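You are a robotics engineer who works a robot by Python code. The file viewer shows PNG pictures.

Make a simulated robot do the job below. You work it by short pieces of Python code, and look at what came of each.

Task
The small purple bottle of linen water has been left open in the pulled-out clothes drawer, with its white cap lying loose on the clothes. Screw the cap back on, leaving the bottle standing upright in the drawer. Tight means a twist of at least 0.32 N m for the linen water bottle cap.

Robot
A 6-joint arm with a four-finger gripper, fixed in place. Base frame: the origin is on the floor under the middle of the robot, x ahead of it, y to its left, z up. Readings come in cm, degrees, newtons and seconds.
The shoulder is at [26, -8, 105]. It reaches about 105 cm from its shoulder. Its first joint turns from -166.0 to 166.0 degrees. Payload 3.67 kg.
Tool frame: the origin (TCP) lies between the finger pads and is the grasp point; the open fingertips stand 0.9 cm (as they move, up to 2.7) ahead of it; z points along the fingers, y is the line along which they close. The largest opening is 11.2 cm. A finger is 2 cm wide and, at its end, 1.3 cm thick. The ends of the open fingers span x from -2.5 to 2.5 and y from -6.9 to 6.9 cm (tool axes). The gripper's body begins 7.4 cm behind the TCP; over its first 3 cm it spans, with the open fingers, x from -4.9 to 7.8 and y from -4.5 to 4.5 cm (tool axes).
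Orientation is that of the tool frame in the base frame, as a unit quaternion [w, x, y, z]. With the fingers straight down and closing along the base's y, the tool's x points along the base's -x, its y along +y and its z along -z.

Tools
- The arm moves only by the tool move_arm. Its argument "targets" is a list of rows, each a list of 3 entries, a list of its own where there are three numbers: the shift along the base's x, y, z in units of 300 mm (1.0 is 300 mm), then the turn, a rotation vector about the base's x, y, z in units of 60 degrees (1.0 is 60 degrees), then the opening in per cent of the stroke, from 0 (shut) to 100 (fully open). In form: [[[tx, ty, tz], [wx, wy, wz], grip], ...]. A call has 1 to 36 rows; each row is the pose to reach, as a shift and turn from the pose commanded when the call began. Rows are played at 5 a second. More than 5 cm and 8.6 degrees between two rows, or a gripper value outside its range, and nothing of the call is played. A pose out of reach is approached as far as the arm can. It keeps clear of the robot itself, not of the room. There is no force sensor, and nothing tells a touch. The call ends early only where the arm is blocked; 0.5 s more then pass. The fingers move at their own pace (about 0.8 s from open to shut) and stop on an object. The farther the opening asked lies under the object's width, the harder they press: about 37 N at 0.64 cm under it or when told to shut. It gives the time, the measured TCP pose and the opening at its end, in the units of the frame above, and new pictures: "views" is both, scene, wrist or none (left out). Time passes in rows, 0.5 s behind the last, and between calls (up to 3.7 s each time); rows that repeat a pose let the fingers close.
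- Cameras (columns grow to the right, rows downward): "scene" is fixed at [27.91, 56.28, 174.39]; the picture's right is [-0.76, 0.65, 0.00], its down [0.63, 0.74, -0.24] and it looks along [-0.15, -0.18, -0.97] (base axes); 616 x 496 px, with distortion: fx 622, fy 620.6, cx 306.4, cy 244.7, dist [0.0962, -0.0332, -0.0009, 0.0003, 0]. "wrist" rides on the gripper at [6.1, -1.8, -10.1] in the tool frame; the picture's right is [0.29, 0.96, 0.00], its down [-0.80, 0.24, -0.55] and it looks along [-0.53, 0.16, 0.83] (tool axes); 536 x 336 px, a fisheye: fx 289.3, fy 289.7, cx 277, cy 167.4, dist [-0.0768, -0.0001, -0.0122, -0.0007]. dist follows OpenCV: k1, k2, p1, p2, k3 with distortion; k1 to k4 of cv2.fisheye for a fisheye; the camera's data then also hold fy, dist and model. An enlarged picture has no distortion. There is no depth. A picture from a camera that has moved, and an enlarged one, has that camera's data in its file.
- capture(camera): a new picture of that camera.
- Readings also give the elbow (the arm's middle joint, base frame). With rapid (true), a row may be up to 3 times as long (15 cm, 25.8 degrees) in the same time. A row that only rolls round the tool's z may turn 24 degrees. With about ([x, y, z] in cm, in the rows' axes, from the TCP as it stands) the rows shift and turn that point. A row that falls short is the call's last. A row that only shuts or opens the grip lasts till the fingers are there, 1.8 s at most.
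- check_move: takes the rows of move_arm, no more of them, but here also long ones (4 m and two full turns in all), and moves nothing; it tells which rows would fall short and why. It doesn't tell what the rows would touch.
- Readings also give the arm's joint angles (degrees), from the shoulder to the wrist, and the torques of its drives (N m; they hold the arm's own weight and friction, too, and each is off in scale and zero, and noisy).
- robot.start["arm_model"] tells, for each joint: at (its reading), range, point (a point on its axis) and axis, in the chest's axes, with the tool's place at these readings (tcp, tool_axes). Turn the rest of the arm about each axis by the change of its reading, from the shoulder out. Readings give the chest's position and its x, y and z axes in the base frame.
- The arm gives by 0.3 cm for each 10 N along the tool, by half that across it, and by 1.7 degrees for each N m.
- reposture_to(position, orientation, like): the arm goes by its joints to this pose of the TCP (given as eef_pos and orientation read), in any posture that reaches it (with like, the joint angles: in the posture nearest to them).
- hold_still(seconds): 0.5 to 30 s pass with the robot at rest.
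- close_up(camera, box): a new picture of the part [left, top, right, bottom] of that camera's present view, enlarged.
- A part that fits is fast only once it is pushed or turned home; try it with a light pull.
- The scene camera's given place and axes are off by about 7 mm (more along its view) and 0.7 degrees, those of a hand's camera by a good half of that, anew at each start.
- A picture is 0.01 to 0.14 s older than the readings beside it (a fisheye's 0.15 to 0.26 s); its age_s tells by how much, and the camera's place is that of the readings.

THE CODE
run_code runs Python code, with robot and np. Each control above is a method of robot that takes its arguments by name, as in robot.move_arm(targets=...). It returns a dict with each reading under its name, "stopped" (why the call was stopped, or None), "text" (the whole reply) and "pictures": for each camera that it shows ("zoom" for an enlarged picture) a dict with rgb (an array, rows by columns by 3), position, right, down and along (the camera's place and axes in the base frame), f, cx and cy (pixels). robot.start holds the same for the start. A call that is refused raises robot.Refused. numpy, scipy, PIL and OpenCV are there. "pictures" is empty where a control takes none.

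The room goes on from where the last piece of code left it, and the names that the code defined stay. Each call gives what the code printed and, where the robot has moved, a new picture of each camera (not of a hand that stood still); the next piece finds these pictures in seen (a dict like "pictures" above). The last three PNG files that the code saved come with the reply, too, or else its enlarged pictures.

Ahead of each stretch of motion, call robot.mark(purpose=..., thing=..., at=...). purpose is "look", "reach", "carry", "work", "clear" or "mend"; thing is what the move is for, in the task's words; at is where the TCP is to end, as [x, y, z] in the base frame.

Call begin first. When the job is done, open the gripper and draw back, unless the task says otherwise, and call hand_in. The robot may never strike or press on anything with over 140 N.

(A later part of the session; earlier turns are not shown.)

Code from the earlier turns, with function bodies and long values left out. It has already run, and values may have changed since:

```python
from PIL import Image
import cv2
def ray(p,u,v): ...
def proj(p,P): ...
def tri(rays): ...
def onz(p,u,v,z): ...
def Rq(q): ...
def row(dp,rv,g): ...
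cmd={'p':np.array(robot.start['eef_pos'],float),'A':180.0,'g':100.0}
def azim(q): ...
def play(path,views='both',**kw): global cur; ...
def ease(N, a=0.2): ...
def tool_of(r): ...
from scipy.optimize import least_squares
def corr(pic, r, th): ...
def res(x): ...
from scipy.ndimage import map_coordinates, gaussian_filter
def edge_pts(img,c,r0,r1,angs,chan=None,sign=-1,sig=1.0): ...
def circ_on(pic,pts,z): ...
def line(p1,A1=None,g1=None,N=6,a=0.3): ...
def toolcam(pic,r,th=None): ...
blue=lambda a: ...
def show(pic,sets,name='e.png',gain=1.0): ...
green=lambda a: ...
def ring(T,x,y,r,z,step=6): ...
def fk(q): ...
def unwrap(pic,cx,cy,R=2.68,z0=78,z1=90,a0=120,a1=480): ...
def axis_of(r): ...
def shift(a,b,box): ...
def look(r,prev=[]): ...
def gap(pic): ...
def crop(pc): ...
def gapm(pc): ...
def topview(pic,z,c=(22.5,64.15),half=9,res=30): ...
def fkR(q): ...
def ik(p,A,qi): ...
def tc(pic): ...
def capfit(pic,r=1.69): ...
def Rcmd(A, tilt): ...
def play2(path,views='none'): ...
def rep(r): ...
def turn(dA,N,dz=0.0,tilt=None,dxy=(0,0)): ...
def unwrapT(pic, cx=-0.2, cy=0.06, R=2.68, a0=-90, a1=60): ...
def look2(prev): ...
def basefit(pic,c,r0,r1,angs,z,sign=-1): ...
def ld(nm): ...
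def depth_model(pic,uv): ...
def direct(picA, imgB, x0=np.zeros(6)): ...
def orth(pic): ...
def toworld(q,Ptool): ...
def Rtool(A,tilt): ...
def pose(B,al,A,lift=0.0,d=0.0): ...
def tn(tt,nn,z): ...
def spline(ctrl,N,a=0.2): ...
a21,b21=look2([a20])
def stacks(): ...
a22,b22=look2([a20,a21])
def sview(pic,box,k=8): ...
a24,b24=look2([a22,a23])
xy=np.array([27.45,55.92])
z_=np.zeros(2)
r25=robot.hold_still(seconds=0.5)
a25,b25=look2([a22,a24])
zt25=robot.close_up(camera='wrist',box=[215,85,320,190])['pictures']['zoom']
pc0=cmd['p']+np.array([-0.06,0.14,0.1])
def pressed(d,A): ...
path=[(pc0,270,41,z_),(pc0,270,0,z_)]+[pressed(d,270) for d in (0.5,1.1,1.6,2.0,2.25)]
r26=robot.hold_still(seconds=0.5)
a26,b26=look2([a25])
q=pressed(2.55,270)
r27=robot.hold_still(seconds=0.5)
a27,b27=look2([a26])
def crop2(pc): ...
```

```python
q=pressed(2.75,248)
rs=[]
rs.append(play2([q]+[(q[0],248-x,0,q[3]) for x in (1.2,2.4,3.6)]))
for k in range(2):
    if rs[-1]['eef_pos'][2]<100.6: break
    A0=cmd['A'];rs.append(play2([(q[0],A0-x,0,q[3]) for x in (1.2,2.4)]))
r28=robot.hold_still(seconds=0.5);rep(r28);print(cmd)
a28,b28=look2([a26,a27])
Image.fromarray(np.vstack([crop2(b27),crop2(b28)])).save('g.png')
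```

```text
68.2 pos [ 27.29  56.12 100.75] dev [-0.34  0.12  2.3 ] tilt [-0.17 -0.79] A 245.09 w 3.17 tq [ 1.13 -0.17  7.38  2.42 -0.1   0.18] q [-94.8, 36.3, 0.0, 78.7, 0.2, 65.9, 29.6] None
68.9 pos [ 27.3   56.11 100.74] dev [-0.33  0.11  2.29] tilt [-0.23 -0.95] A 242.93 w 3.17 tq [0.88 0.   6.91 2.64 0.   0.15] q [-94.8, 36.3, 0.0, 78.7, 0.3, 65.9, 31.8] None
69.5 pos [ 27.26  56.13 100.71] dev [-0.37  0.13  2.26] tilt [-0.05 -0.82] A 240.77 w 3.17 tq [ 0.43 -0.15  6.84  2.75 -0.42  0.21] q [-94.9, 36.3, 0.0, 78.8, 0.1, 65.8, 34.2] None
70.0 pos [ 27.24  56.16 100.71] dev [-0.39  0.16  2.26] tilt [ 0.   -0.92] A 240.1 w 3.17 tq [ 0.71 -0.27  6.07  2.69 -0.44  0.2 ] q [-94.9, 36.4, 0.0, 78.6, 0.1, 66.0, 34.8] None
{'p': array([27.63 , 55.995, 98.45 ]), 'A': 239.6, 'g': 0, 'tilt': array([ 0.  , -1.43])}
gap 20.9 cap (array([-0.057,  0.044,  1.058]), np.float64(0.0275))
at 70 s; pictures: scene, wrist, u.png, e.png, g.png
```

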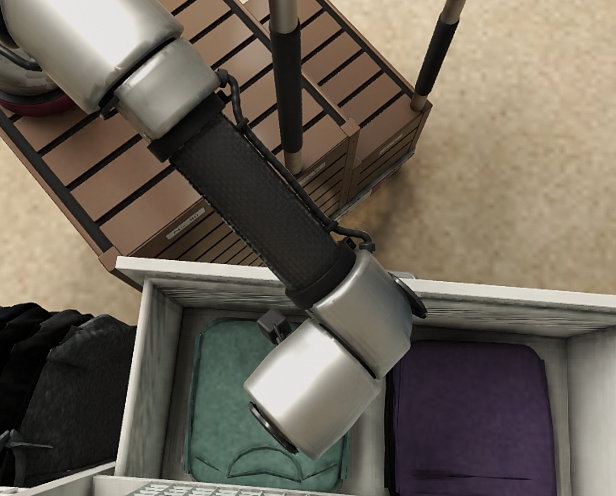

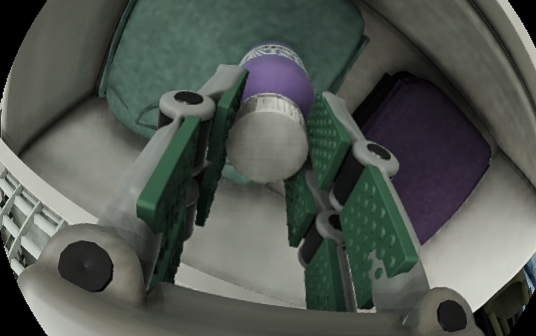

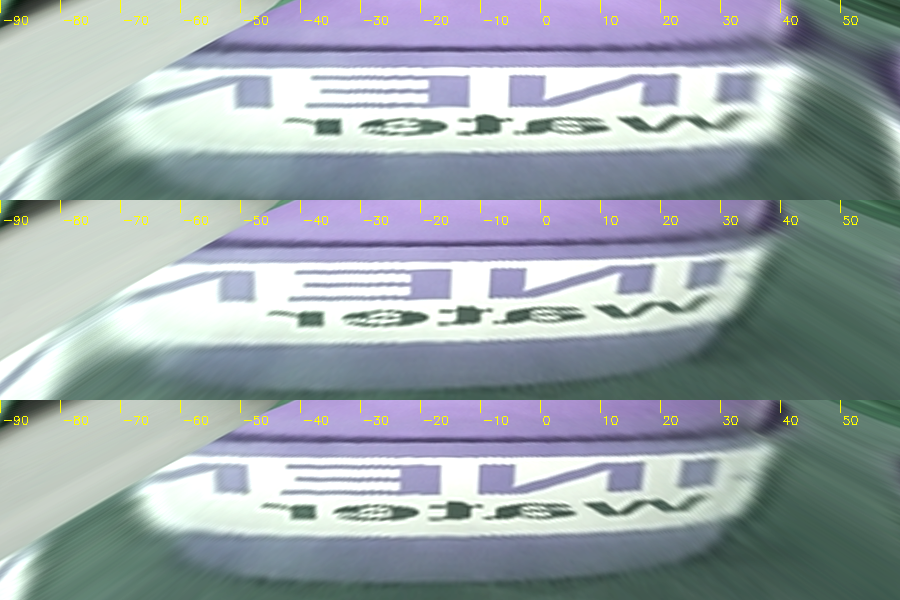

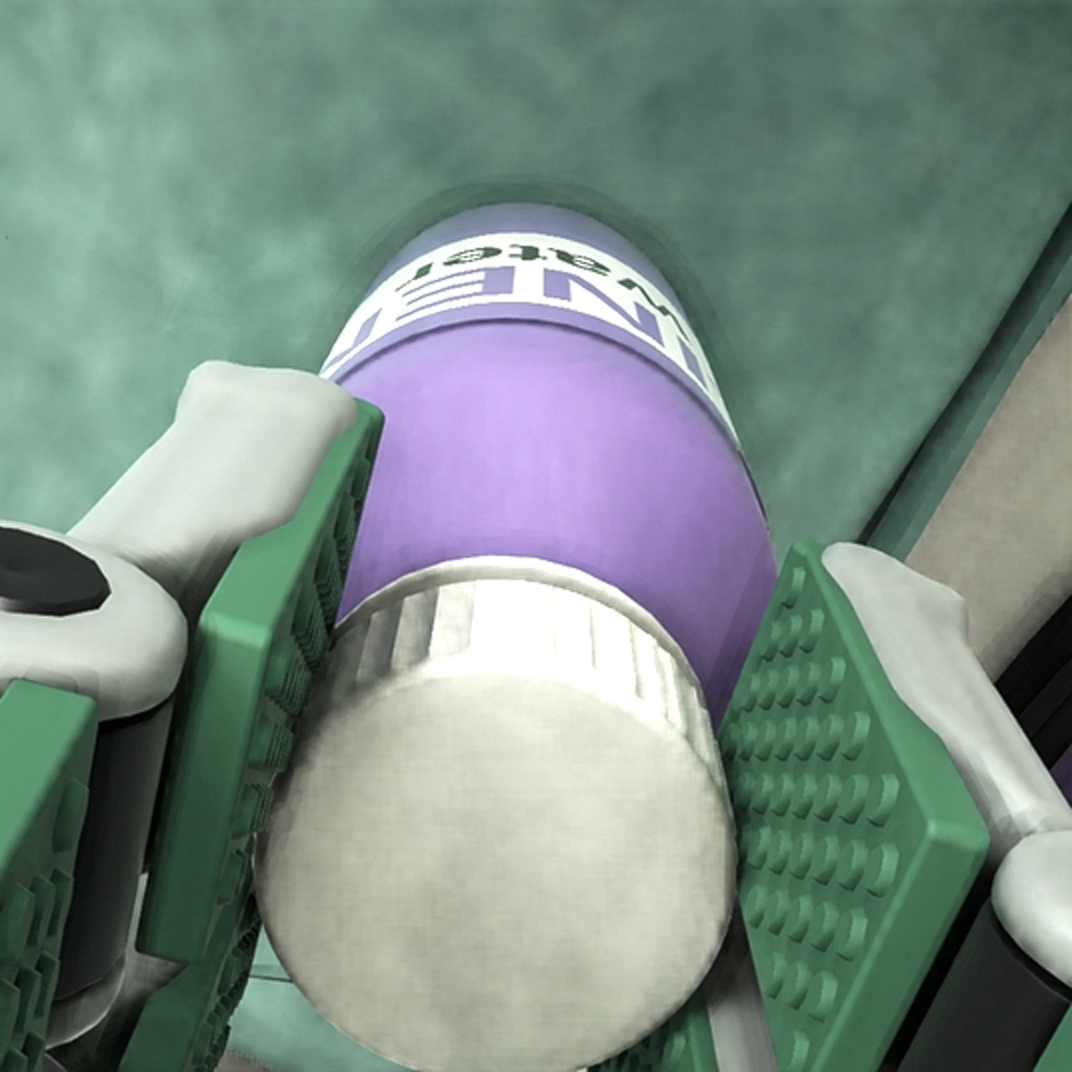

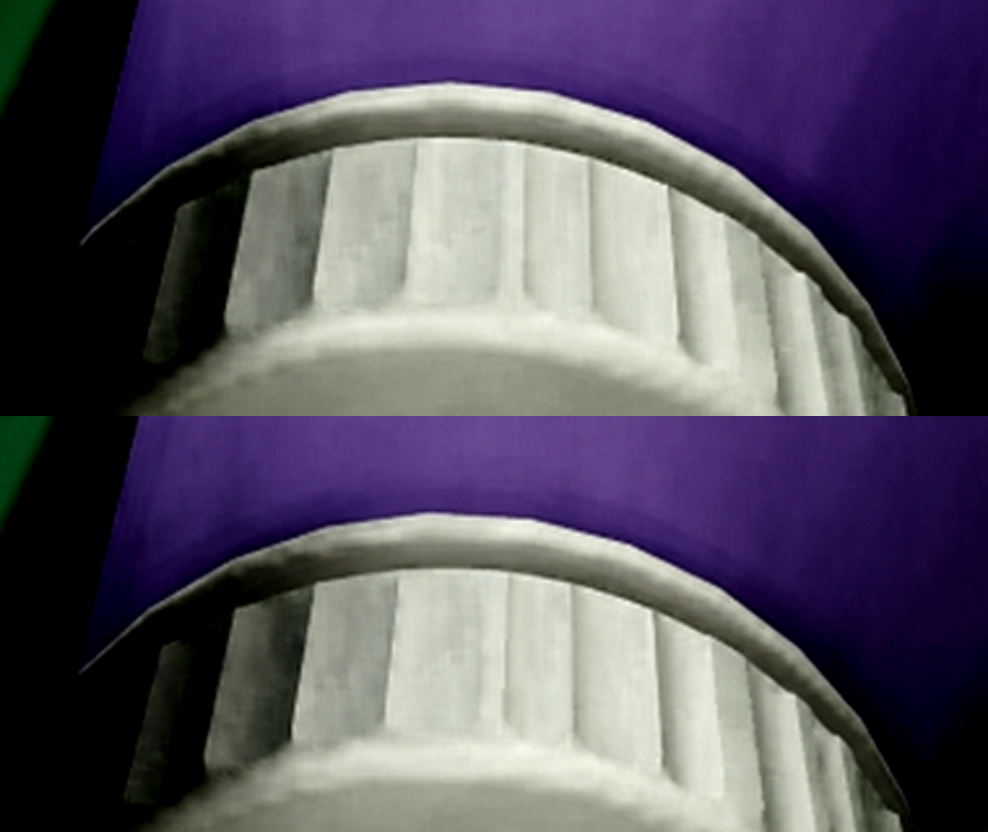

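```python
robot.mark(purpose='work',thing='set the fingertips on top of the white cap',at=[27.3,56.2,102.9])
xy=np.array([27.37,56.17]);A0=cmd['A']
path=[(np.r_[27.5,56.08,99.5],A0,0,(0,-0.8)),(np.r_[27.4,56.15,100.5],A0,0,(0,-0.3)),(np.r_[xy,100.85],A0,0,(0,-0.2)),(np.r_[xy,100.85],A0,40,(0,-0.2)),
      (np.r_[xy,101.6],A0,40,z_),(np.r_[xy,102.6],A0,40,z_),(np.r_[xy,103.05],A0,40,z_),(np.r_[xy,103.05],A0,19,z_)]
r29=play2(path);r29=robot.hold_still(seconds=0.5);rep(r29)
a29=robot.close_up(camera='wrist',box=[195,20,355,180])['pictures']['zoom']
b29=robot.close_up(camera='wrist',box=[215,60,325,170])['pictures']['zoom']
show(a29,[],'e.png',1.1);show(b29,[(ring(tc(b29),-0.15,0.05,1.69,3.25),(255,0,0))],'g.png',1.0)
```

```text
73.1 pos [ 27.36  56.02 103.06] dev [-0.01 -0.15  0.01] tilt [-0.2  -0.11] A 239.59 w 2.14 tq [  0.57 -24.28 -13.58  -1.57  -0.09  -0.04] q [-95.1, 34.5, 0.0, 78.0, 0.1, 67.6, 35.4] None
73.6 pos [ 27.36  56.01 103.04] dev [-0.01 -0.16 -0.01] tilt [-0.2  -0.11] A 239.59 w 2.14 tq [  0.29 -24.49 -13.21  -1.56   0.03  -0.14] q [-95.1, 34.5, 0.0, 78.0, 0.1, 67.6, 35.4] None
at 74 s; pictures: scene, wrist, e.png, g.png
```

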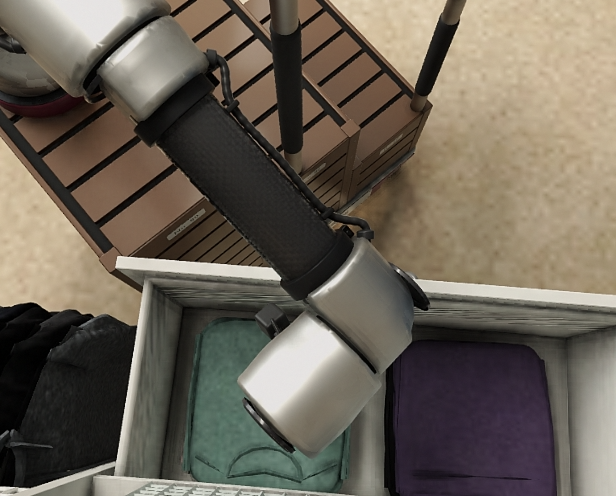

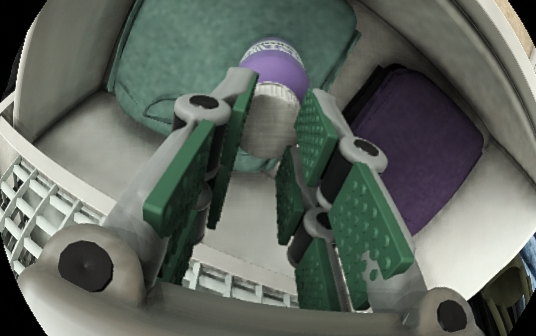

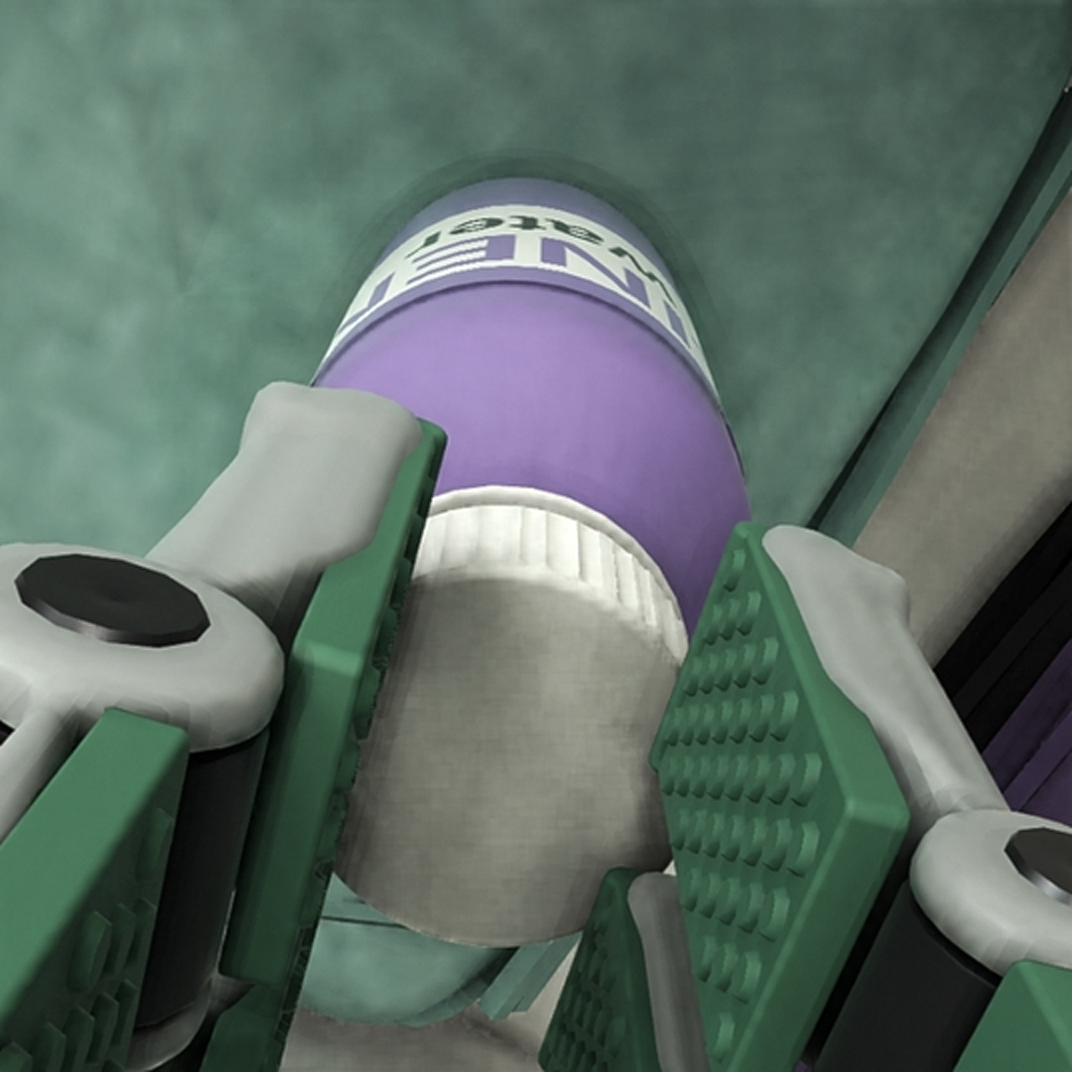

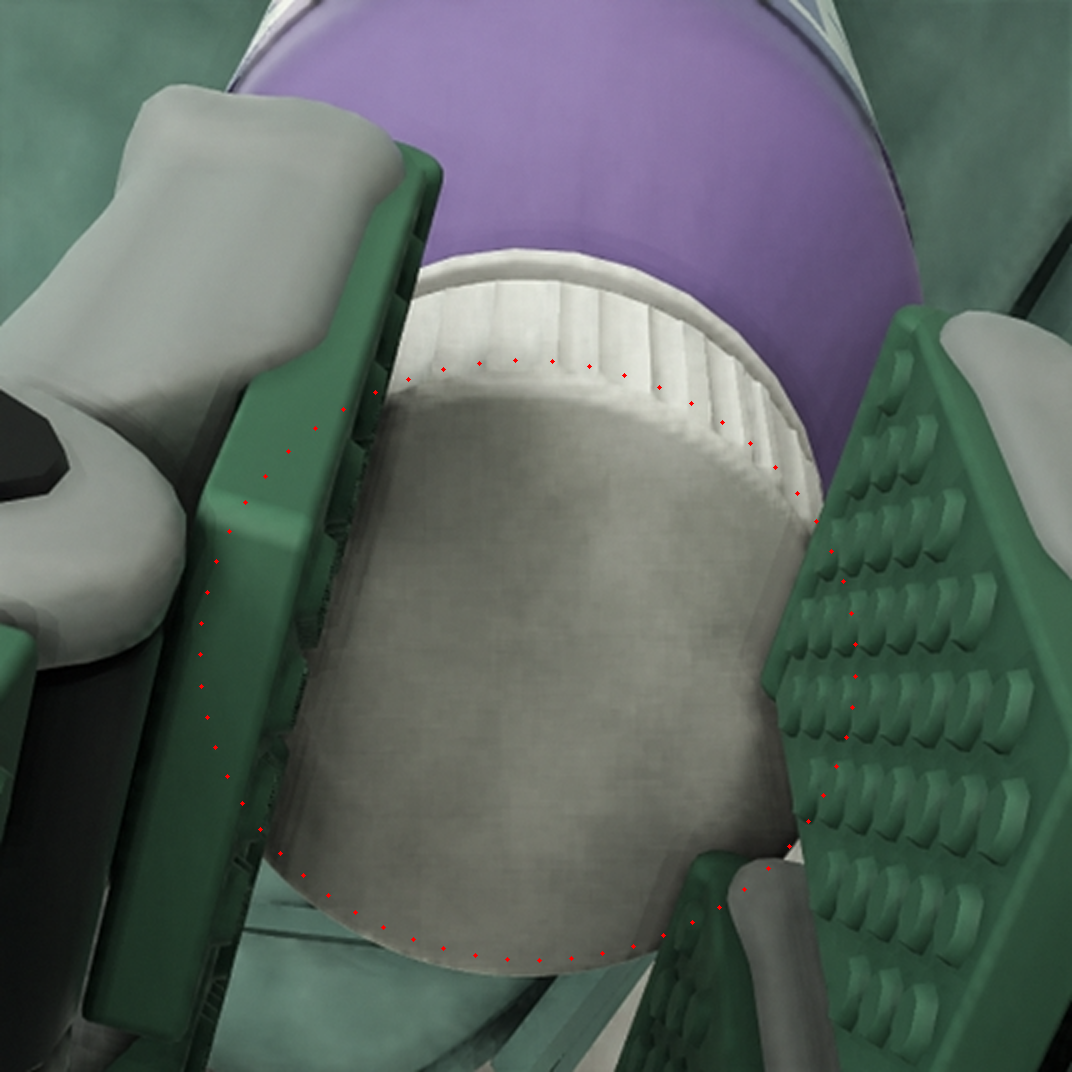

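```python
robot.mark(purpose='work',thing='press on the white cap and screw it tight',at=[27.4,56.2,102.3])
pc0=np.array([27.45,56.31,102.6])
def pressed(d,A): return (pc0+d*np.array([0.06,-0.05,-1]),A,19,d*np.array([0.0,-0.36]))
A0=cmd['A']
r30=play2([(pc0+[0,0,0.2],A0,19,z_)]+[pressed(d,A0) for d in (0.2,0.7,1.3,1.9,2.4,2.6)]);r30=robot.hold_still(seconds=0.5);rep(r30)
def look3():
    a=robot.close_up(camera='wrist',box=[195,20,355,180])['pictures']['zoom']
    b=robot.close_up(camera='wrist',box=[215,60,325,170])['pictures']['zoom']
    show(a,[],'e.png',1.1);show(b,[(ring(tc(b),0,0.0,1.69,2.72),(255,0,0))],'g.png',1.0);return a,b
a30,b30=look3()
```

```text
75.2 pos [ 27.32  56.09 102.78] dev [-0.29 -0.09  2.78] tilt [0. 0.] A 239.75 w 2.19 tq [ 2.27  3.68  9.2   2.43 -0.48 -0.1 ] q [-95.0, 35.2, 0.0, 77.7, 0.0, 67.3, 35.3] None
75.7 pos [ 27.3   56.12 102.76] dev [-0.31 -0.06  2.76] tilt [-0.04 -0.16] A 239.75 w 2.23 tq [-0.09  2.24  9.04  2.59 -0.45  0.02] q [-95.0, 35.2, 0.0, 77.5, 0.0, 67.3, 35.3] None
at 76 s; pictures: scene, wrist, e.png, g.png
```

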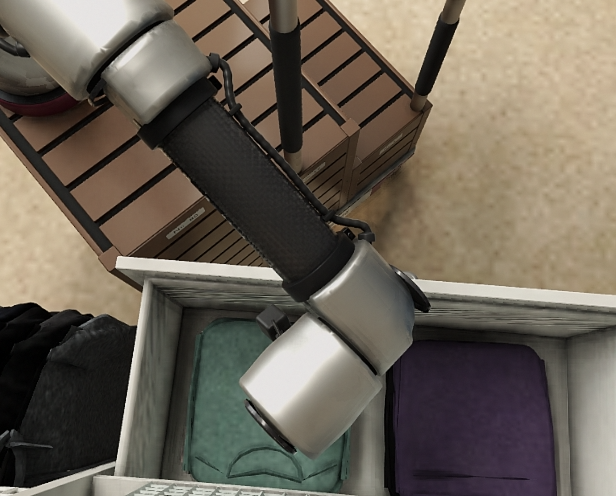

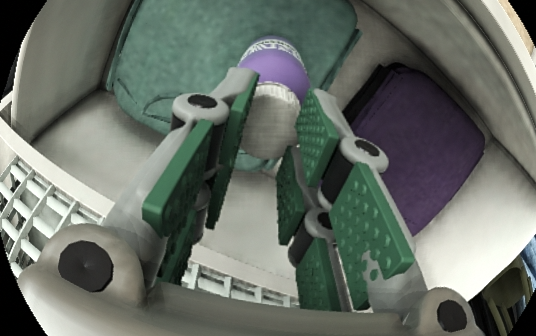

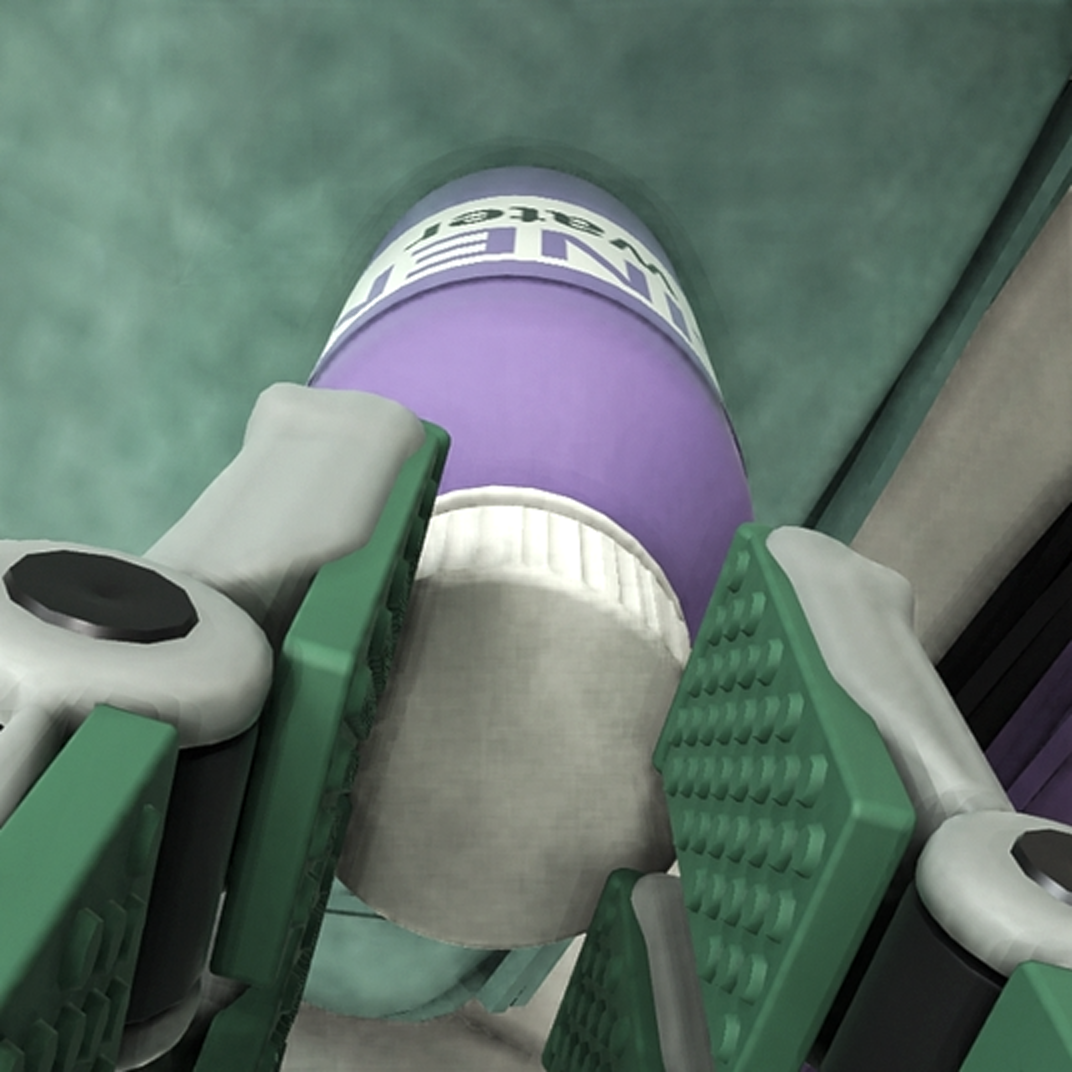

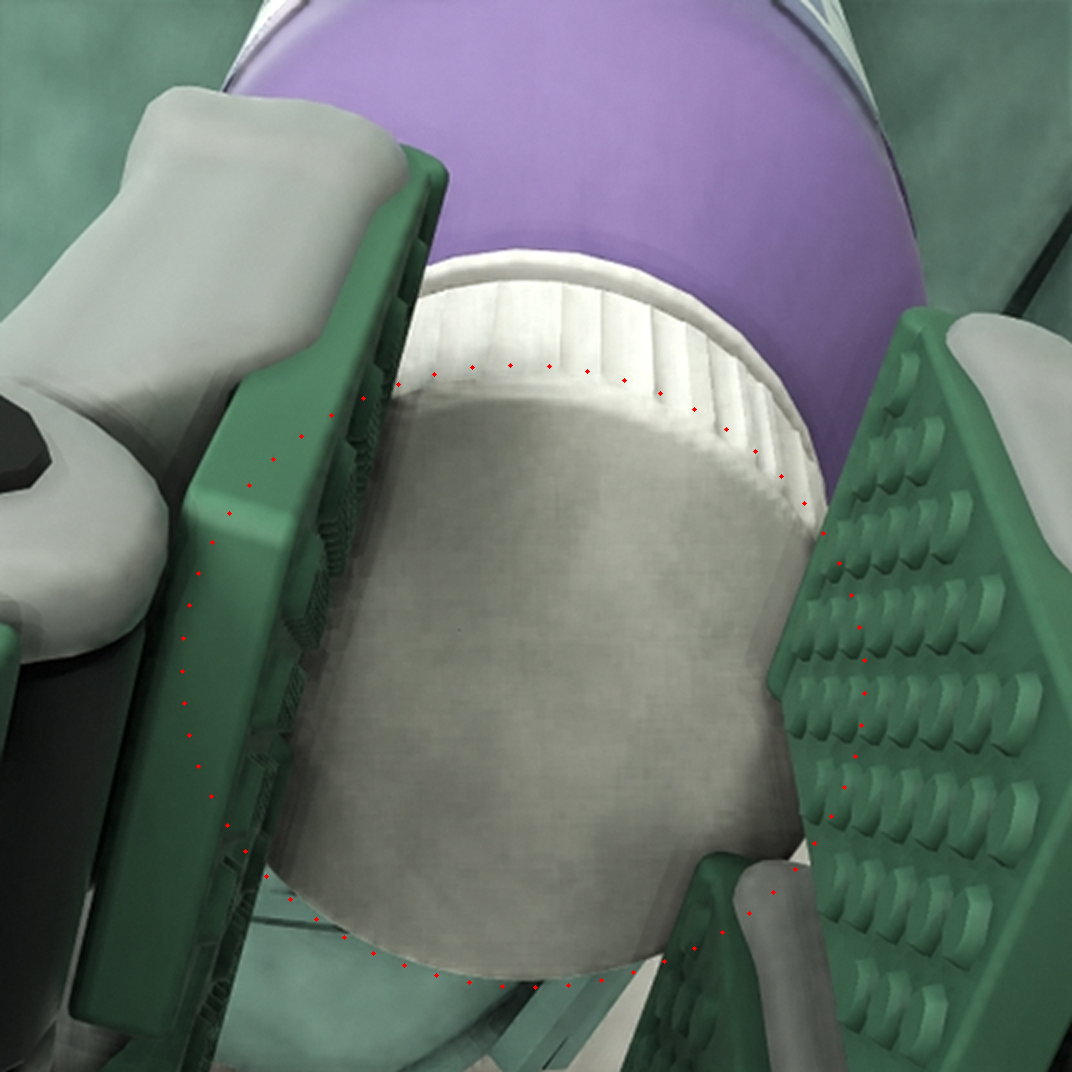

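```python
q=pressed(3.25,A0)
r31a=play2([pressed(2.95,A0),q]+[(q[0],A0-x,19,q[3]) for x in (5,12,18,21)]);r31=robot.hold_still(seconds=0.5);rep(r31)
a31,b31=look3()
Image.fromarray(np.vstack([unwrapT(x,cx=-0.1) for x in (a30,a31)])).save('u.png')
```

```text
76.9 pos [ 27.57  56.48 102.94] dev [-0.07  0.33  3.59] tilt [0. 0.] A 237.9 w 2.08 tq [  0.65 -19.55  -8.92  -0.96  -0.11   0.02] q [-94.9, 35.1, 0.0, 77.4, -0.1, 67.5, 37.1] stopped in row 4: the arm was blocked; the commanded pose is now the measured one
77.4 pos [ 27.57  56.46 102.89] dev [-0.07  0.31  3.54] tilt [0. 0.] A 237.74 w 2.08 tq [ 7.900e-01 -2.027e+01 -9.070e+00 -9.900e-01 -2.000e-02  1.000e-02] q [-95.0, 35.1, 0.0, 77.4, -0.1, 67.5, 37.2] None
at 77 s; pictures: scene, wrist, e.png, g.png, u.png
```

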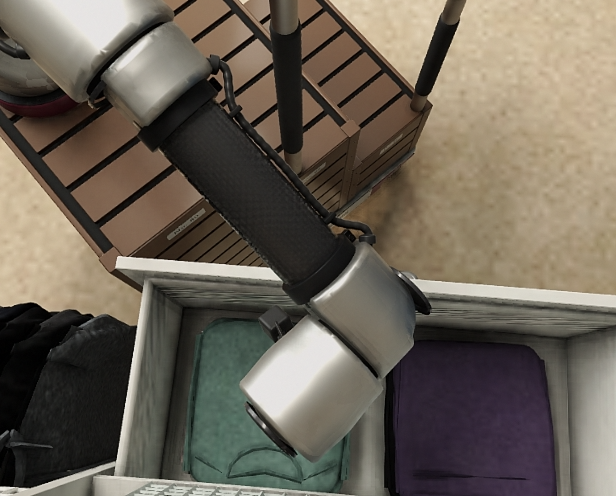

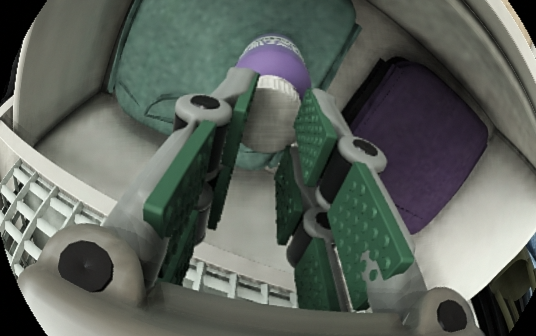

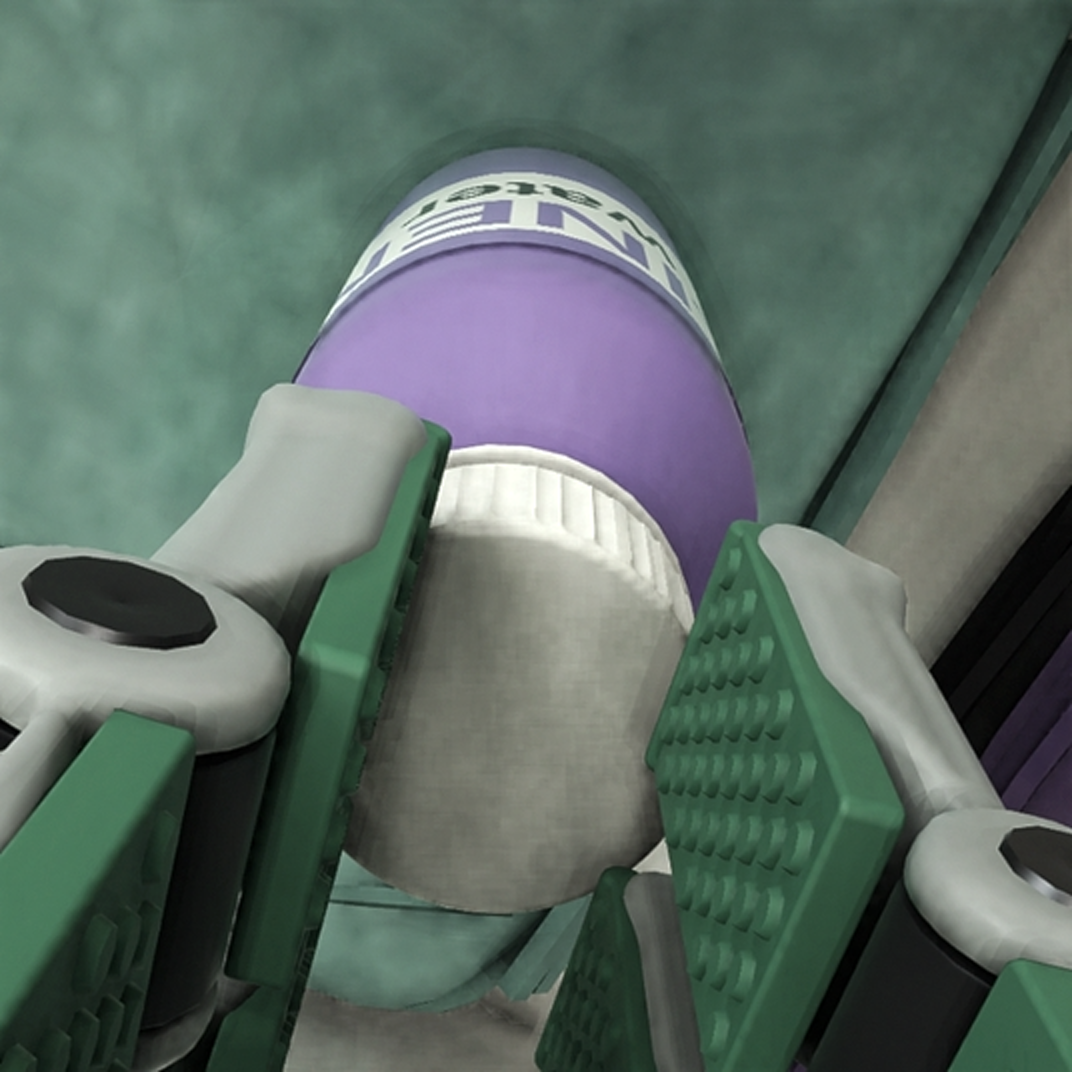

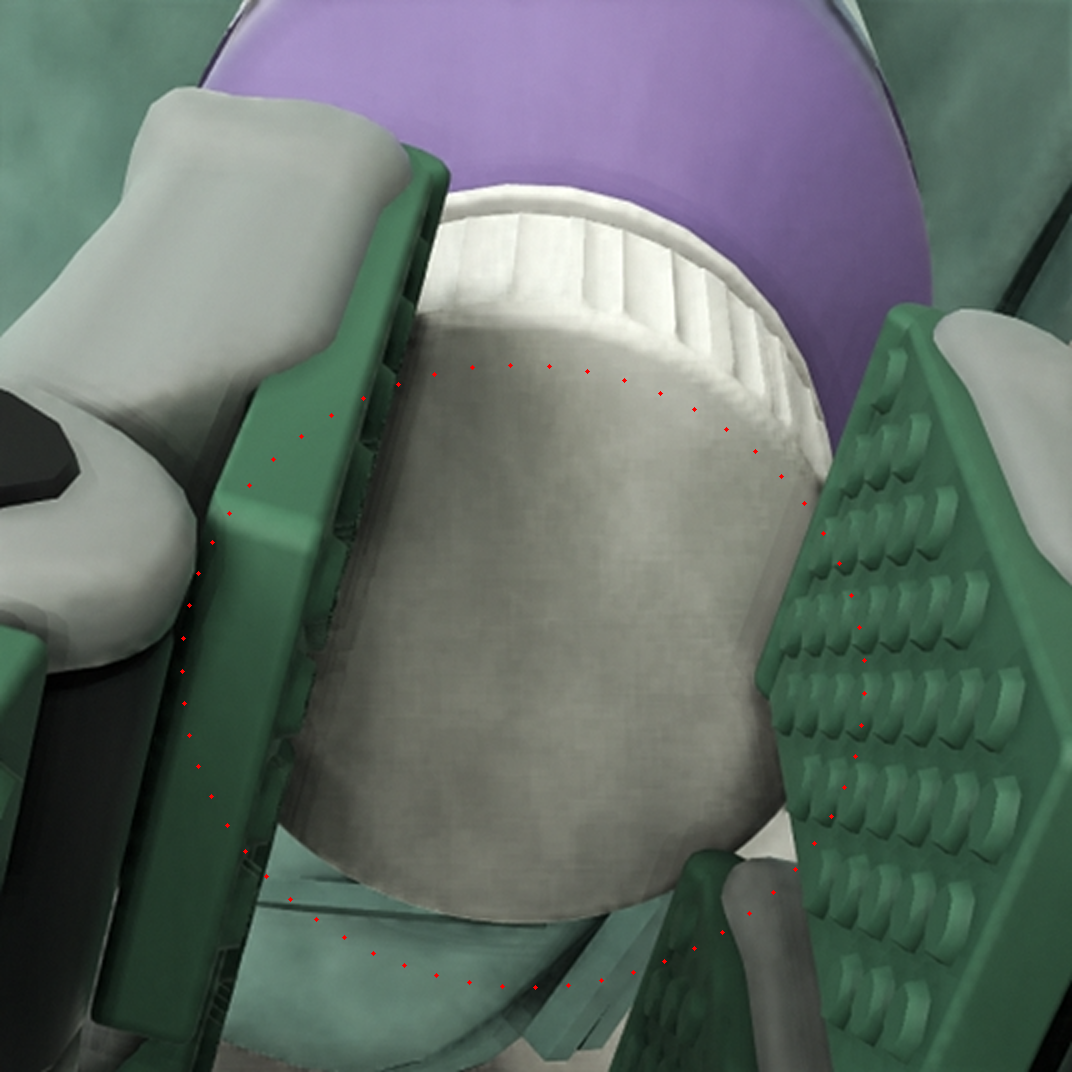

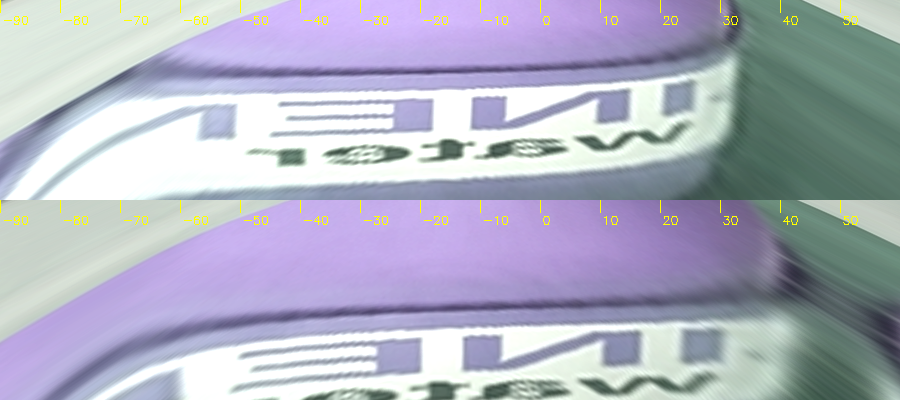

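```python
def collar_fit(pic,guess):
    # outer edge of the white collar (on the bottle): centre, and the phase of its corners
    T=tc(pic);g=gaussian_filter(pic['rgb'].astype(float),(0.8,0.8,0));ch=g[...,1]-0.8*g[...,2]
    az=np.radians(np.arange(-38,22,0.5));rr=np.arange(1.45,2.0,0.002);pts=[]
    for a in az:
        uv=proj(T,np.c_[guess[0]+rr*np.cos(a),guess[1]+rr*np.sin(a),np.full(len(rr),guess[2])])
        v=gaussian_filter(map_coordinates(ch,[uv[:,1],uv[:,0]],order=3),3);pts.append(uv[np.argmin(np.gradient(v))])
    P=np.array([onz(T,u_,v_,guess[2])[:2] for u_,v_ in pts])
    def res(x,ph):
        d=P-x[:2];a=np.degrees(np.arctan2(d[:,1],d[:,0]));m=(a-ph)%15-7.5
        return np.linalg.norm(d,axis=1)-1.70*np.cos(np.radians(7.5))/np.cos(np.radians(m))
    best=min(((least_squares(res,guess[:2],args=(ph,),loss='soft_l1',f_scale=0.003),ph) for ph in np.arange(0,15,0.25)),key=lambda z:z[0].cost)
    return best[0].x,best[1],np.std(best[0].fun)
def strip(pic,c,zc):
    T=tc(pic);az=np.radians(np.arange(-45,30,1/12));zz=np.arange(zc-2.2,zc+0.3,0.025)
    AA,ZZ=np.meshgrid(az,zz)
    uv=proj(T,np.c_[c[0]+1.69*np.cos(AA.ravel()),c[1]+1.69*np.sin(AA.ravel()),ZZ.ravel()]).astype(np.float32)
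    im=cv2.remap(pic['rgb'],uv[:,0].reshape(AA.shape),uv[:,1].reshape(AA.shape),cv2.INTER_CUBIC).astype(float)
    im=np.clip(128+4*(im-gaussian_filter(im,(0,50,0))),0,255).astype(np.uint8)
    return im
st=[]
for nm,pc,g in (('r20',b20,(-.2,.05,3.55)),('r21',b21,(-.2,.05,3.55)),('r22',b22,(-.2,.05,3.55)),('r26',b26,(-.2,.08,3.5)),('r27',b27,(-.2,.08,3.5)),('r28',b28,(-.2,.08,3.3)),('r30',b30,(-.1,.05,5.15)),('r31',b31,(.25,0,5.15))):
    c,ph,sd=collar_fit(pc,np.array(g));print(nm,c.round(3),ph,round(sd,4))
    im=np.ascontiguousarray(strip(pc,c,g[2]))
    for a in np.arange(ph-60,40,15): cv2.line(im,(int((a+45)*12),70),(int((a+45)*12),100),(255,0,0),1)
    cv2.putText(im,nm,(3,14),0,0.5,(255,255,0),1);st.append(im)
Image.fromarray(np.vstack(st)).save('g.png')
```

```text
r20 [-0.227  0.045] 3.25 0.0048
r21 [-0.23   0.047] 13.0 0.0048
r22 [-0.231  0.049] 6.75 0.0048
r26 [-0.149  0.054] 5.75 0.005
r27 [-0.179  0.058] 2.75 0.0052
r28 [-0.16  0.06] 14.5 0.0049
r30 [-0.187  0.029] 14.75 0.0044
r31 [ 0.144 -0.08 ] 11.75 0.0504
at 77 s; pictures: g.png
```

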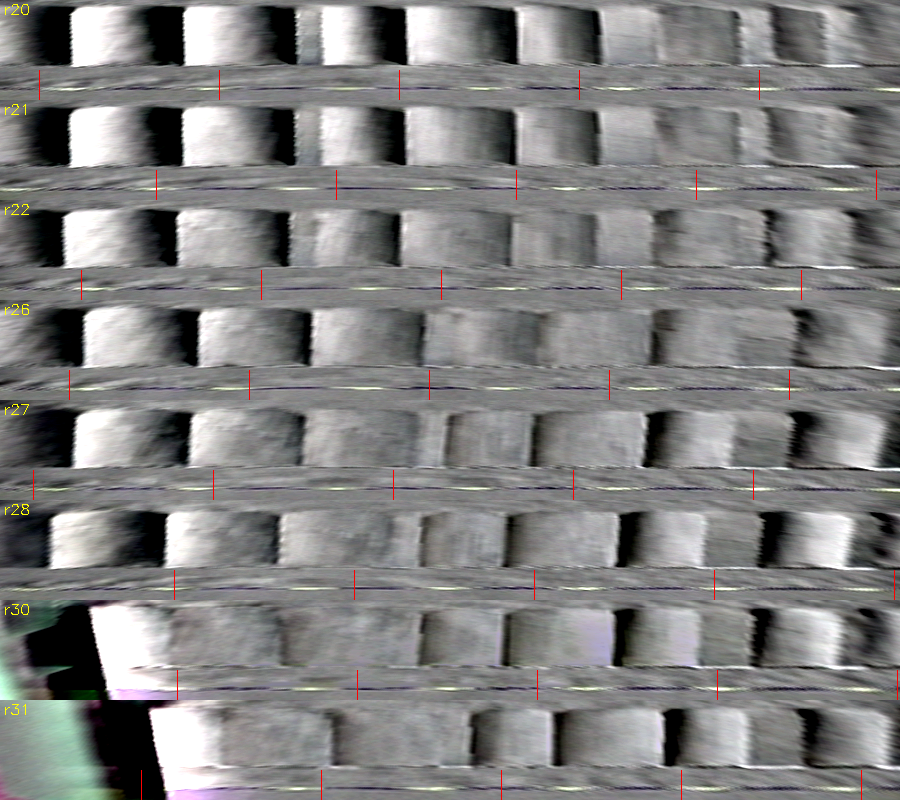

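```python
def collar_fit(pic,guess,a0=-38,a1=22):
    T=tc(pic);g=gaussian_filter(pic['rgb'].astype(float),(0.8,0.8,0));ch=g[...,1]-0.8*g[...,2]
    az=np.radians(np.arange(a0,a1,0.5));rr=np.arange(1.55,1.9,0.002);pts=[]
    for a in az:
        uv=proj(T,np.c_[guess[0]+rr*np.cos(a),guess[1]+rr*np.sin(a),np.full(len(rr),guess[2])])
        v=gaussian_filter(map_coordinates(ch,[uv[:,1],uv[:,0]],order=3),3);pts.append(uv[np.argmin(np.gradient(v))])
    P=np.array([onz(T,u_,v_,guess[2])[:2] for u_,v_ in pts])
    def res(x,ph):
        d=P-x[:2];a=np.degrees(np.arctan2(d[:,1],d[:,0]));m=(a-ph)%15-7.5
        return np.linalg.norm(d,axis=1)-1.70*np.cos(np.radians(7.5))/np.cos(np.radians(m))
    best=min(((least_squares(res,guess[:2],args=(ph,),loss='soft_l1',f_scale=0.003),ph) for ph in np.arange(0,15,0.25)),key=lambda z:z[0].cost)
    return best[0].x,best[1],np.std(best[0].fun)
def strips(items):
    st=[]
    for nm,pc,g in items:
        c,ph,sd=collar_fit(pc,np.array(g),-30,45);print(nm,c.round(3),ph,round(sd,4))
        im=np.ascontiguousarray(strip(pc,c,g[2]))
        for a in np.arange(ph-60,40,15): cv2.line(im,(int((a+45)*12),70),(int((a+45)*12),100),(255,0,0),2)
        cv2.putText(im,nm,(3,14),0,0.5,(255,255,0),1);st.append(im)
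    Image.fromarray(np.vstack(st)).save('g.png')
strips((('r29',b29,(-.15,.05,5.25)),('r30',b30,(-.15,.05,5.15)),('r31',b31,(.17,0,5.15))))
def edges_label(pic,guess):
    # axis of the bottle at the label's top line, from the dark step above the label
    T=tc(pic);g=gaussian_filter(pic['rgb'].astype(float)[...,1],0.8)
    az=np.radians(np.arange(-55,25,2));rr=np.arange(2.5,2.86,0.002);pts=[]
    for a in az:
        uv=proj(T,np.c_[guess[0]+rr*np.cos(a),guess[1]+rr*np.sin(a),np.full(len(rr),guess[2])])
        v=gaussian_filter(map_coordinates(g,[uv[:,1],uv[:,0]],order=3),3);pts.append(uv[np.argmin(v)])
    P=np.array([onz(T,u_,v_,guess[2])[:2] for u_,v_ in pts])
    f=least_squares(lambda x:np.linalg.norm(P-x,axis=1)-2.68,guess[:2],loss='soft_l1',f_scale=0.005);return f.x,np.median(np.abs(f.fun))
U=[]
for pc,g in ((a29,(-.22,0,8.9)),(a30,(-.12,0,8.8)),(a31,(.17,0,8.8))):
    c,e=edges_label(pc,np.array(g));print(c.round(3),e.round(4));U.append(unwrapT(pc,cx=c[0],cy=c[1]))
Image.fromarray(np.vstack(U)).save('u.png')
```

```text
r29 [-0.215  0.03 ] 9.75 0.0045
r30 [-0.186  0.034] 9.25 0.0047
r31 [ 0.143 -0.075] 7.75 0.0045
[-0.239  0.022] 0.0062
[-0.173  0.009] 0.0056
[ 0.12  -0.074] 0.0064
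at 77 s; pictures: g.png, u.png
```

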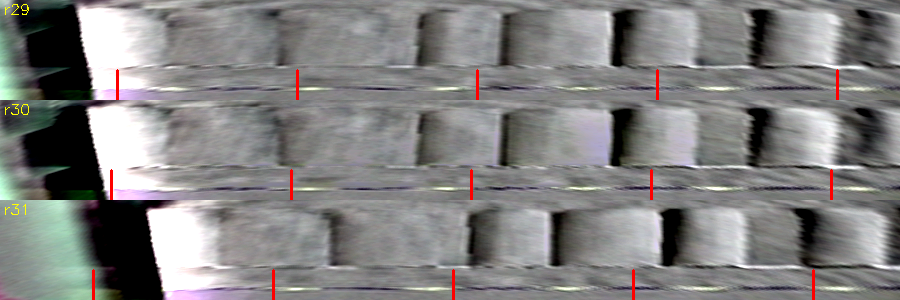

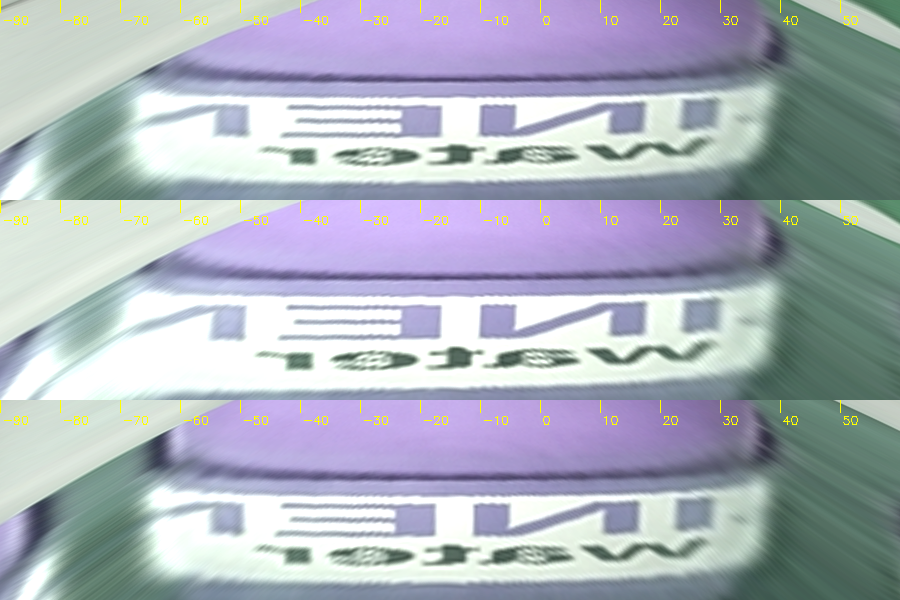

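```python
cmd.update(p=np.array([27.65,56.5,102.5]),A=237.7,g=19,tilt=np.array([0,-0.1]))
robot.mark(purpose='work',thing='press on the white cap and screw it tight',at=[27.45,56.15,102.75])
pc0=np.array([27.57,56.17,102.6]);A0=237.7
def pressed(d,A): return (pc0+d*np.array([0.09,-0.05,-1]),A,19,d*np.array([0.0,-0.36]))
r32=play2([(np.array([27.65,56.48,103.15]),A0,19,z_),(pc0+[0,0,0.7],A0,19,z_),(pc0+[0,0,0.45],A0,19,z_)]+[pressed(d,A0) for d in (0.0,0.7,1.4,2.0,2.4)]);r32=robot.hold_still(seconds=0.5);rep(r32)
a32,b32=look3()
strips((('r30',b30,(-.15,.05,5.15)),('r31',b31,(.17,0,5.15)),('r32',b32,(-.15,0.03,5.15))))
print(edges_label(a32,np.array([-.15,0,8.8])))
```

```text
79.5 pos [ 27.5   55.96 102.74] dev [-0.29 -0.09  2.54] tilt [-0.12  0.46] A 237.74 w 2.17 tq [ 1.75  2.91  9.84  1.87  0.28 -0.05] q [-94.9, 34.6, 0.0, 78.7, 0.1, 66.3, 37.1] None
80.0 pos [ 27.51  55.97 102.74] dev [-0.28 -0.08  2.54] tilt [-0.18  0.56] A 237.74 w 2.17 tq [ 1.53  1.97 10.13  1.88  0.18 -0.1 ] q [-94.9, 34.6, 0.0, 78.7, 0.1, 66.2, 37.1] None
r30 [-0.186  0.034] 9.25 0.0047
r31 [ 0.143 -0.075] 7.75 0.0045
r32 [-0.282  0.051] 11.5 0.0048
(array([-0.27204196,  0.03684571]), np.float64(0.005158425916010234))
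at 80 s; pictures: scene, wrist, e.png, g.png
```

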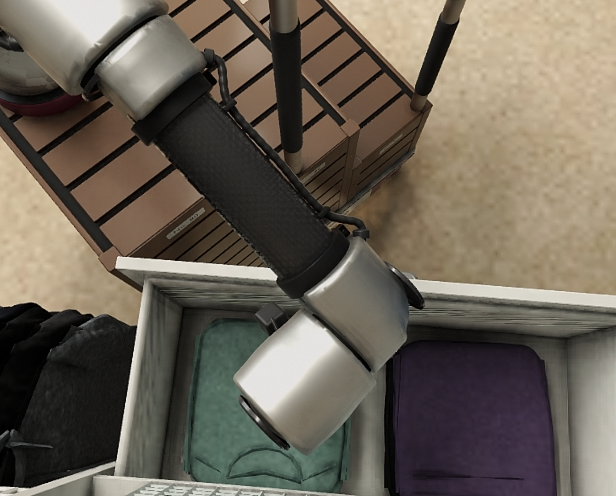

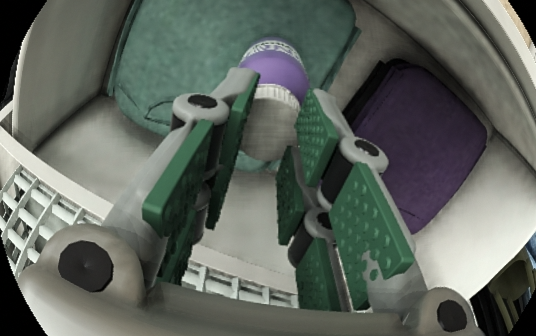

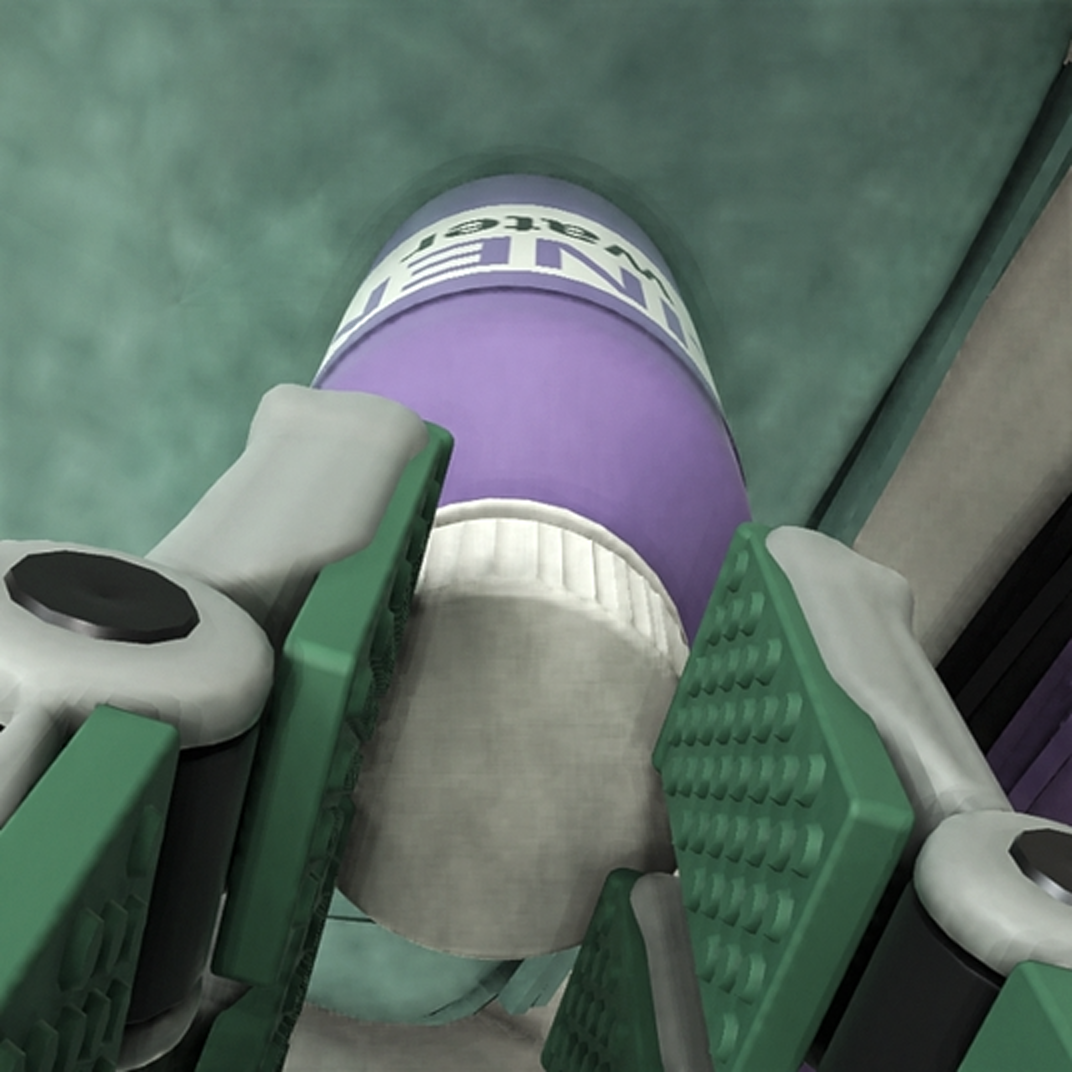

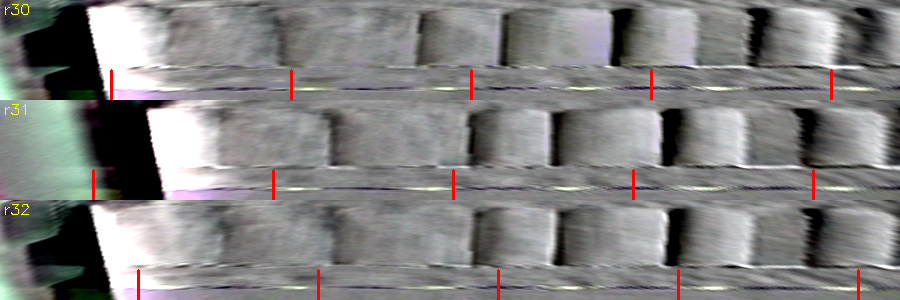

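```python
cmd['tilt']=np.array([0.0,-0.864+0.55])
robot.mark(purpose='work',thing='white cap of the linen water bottle',at=[27.5,56.1,102.6])
A0=237.7
r33=play2([pressed(4.0,A0-8),pressed(4.0,A0-16),pressed(0.3,A0-19)])
print(r33['text'])
r33b=robot.hold_still(seconds=0.5);rep(r33b)
a33,b33=look2([a32])
strips((('32',b32,(-0.28,0.05,5.15)),('33',b33,(-0.2,0.05,5.15))))
```

```text
80.8 pos [ 27.57  56.24 102.99] dev [-0.03  0.09  0.69] tilt [-0.67  0.3 ] A 234.1 w 2.07 tq [ 1.300e-01 -1.925e+01 -9.810e+00 -7.500e-01  1.000e-02 -7.000e-02] q [-94.6, 34.8, 0.0, 77.8, 0.6, 67.0, 40.3] stopped in row 2: the arm was blocked; the commanded pose is now the measured one
time_s: 80.8
eef_pos: [27.57, 56.24, 102.99]
orientation: [-0.004, -0.455, 0.891, 0.005]
gripper_width: 2.07
joint angles: [-94.6, 34.8, 0.0, 77.8, 0.6, 67.0, 40.3]
joint torques: [0.13, -19.25, -0.65, -9.81, -0.75, 0.01, -0.07]
elbow: [23.83, 19.5, 137.3]
joints allow a turn about the tool's z of: [130.0, -210.0]
chest position: [26.05, 0.09, 104.72]
chest axes: [[1.0, 0.0, -0.0009], [0.0, 1.0, -0.0011], [0.0009, 0.0011, 1.0]]
stopped in row 2: the arm was blocked; the commanded pose is now the measured one
81.3 pos [ 27.57  56.29 102.96] dev [-0.03  0.13  0.66] tilt [-0.31  0.1 ] A 233.85 w 2.07 tq [  1.1  -19.7   -9.89  -1.06  -0.13   0.04] q [-94.7, 35.0, 0.0, 77.5, 0.2, 67.4, 40.8] None
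gap 25.08 cap (array([ 0.504, -0.003,  0.616]), np.float64(0.1401))
32 [-0.288  0.064] 7.75 0.0048
33 [-0.026 -0.061] 11.75 0.0409
at 81 s; pictures: scene, wrist, u.png, e.png, g.png
```

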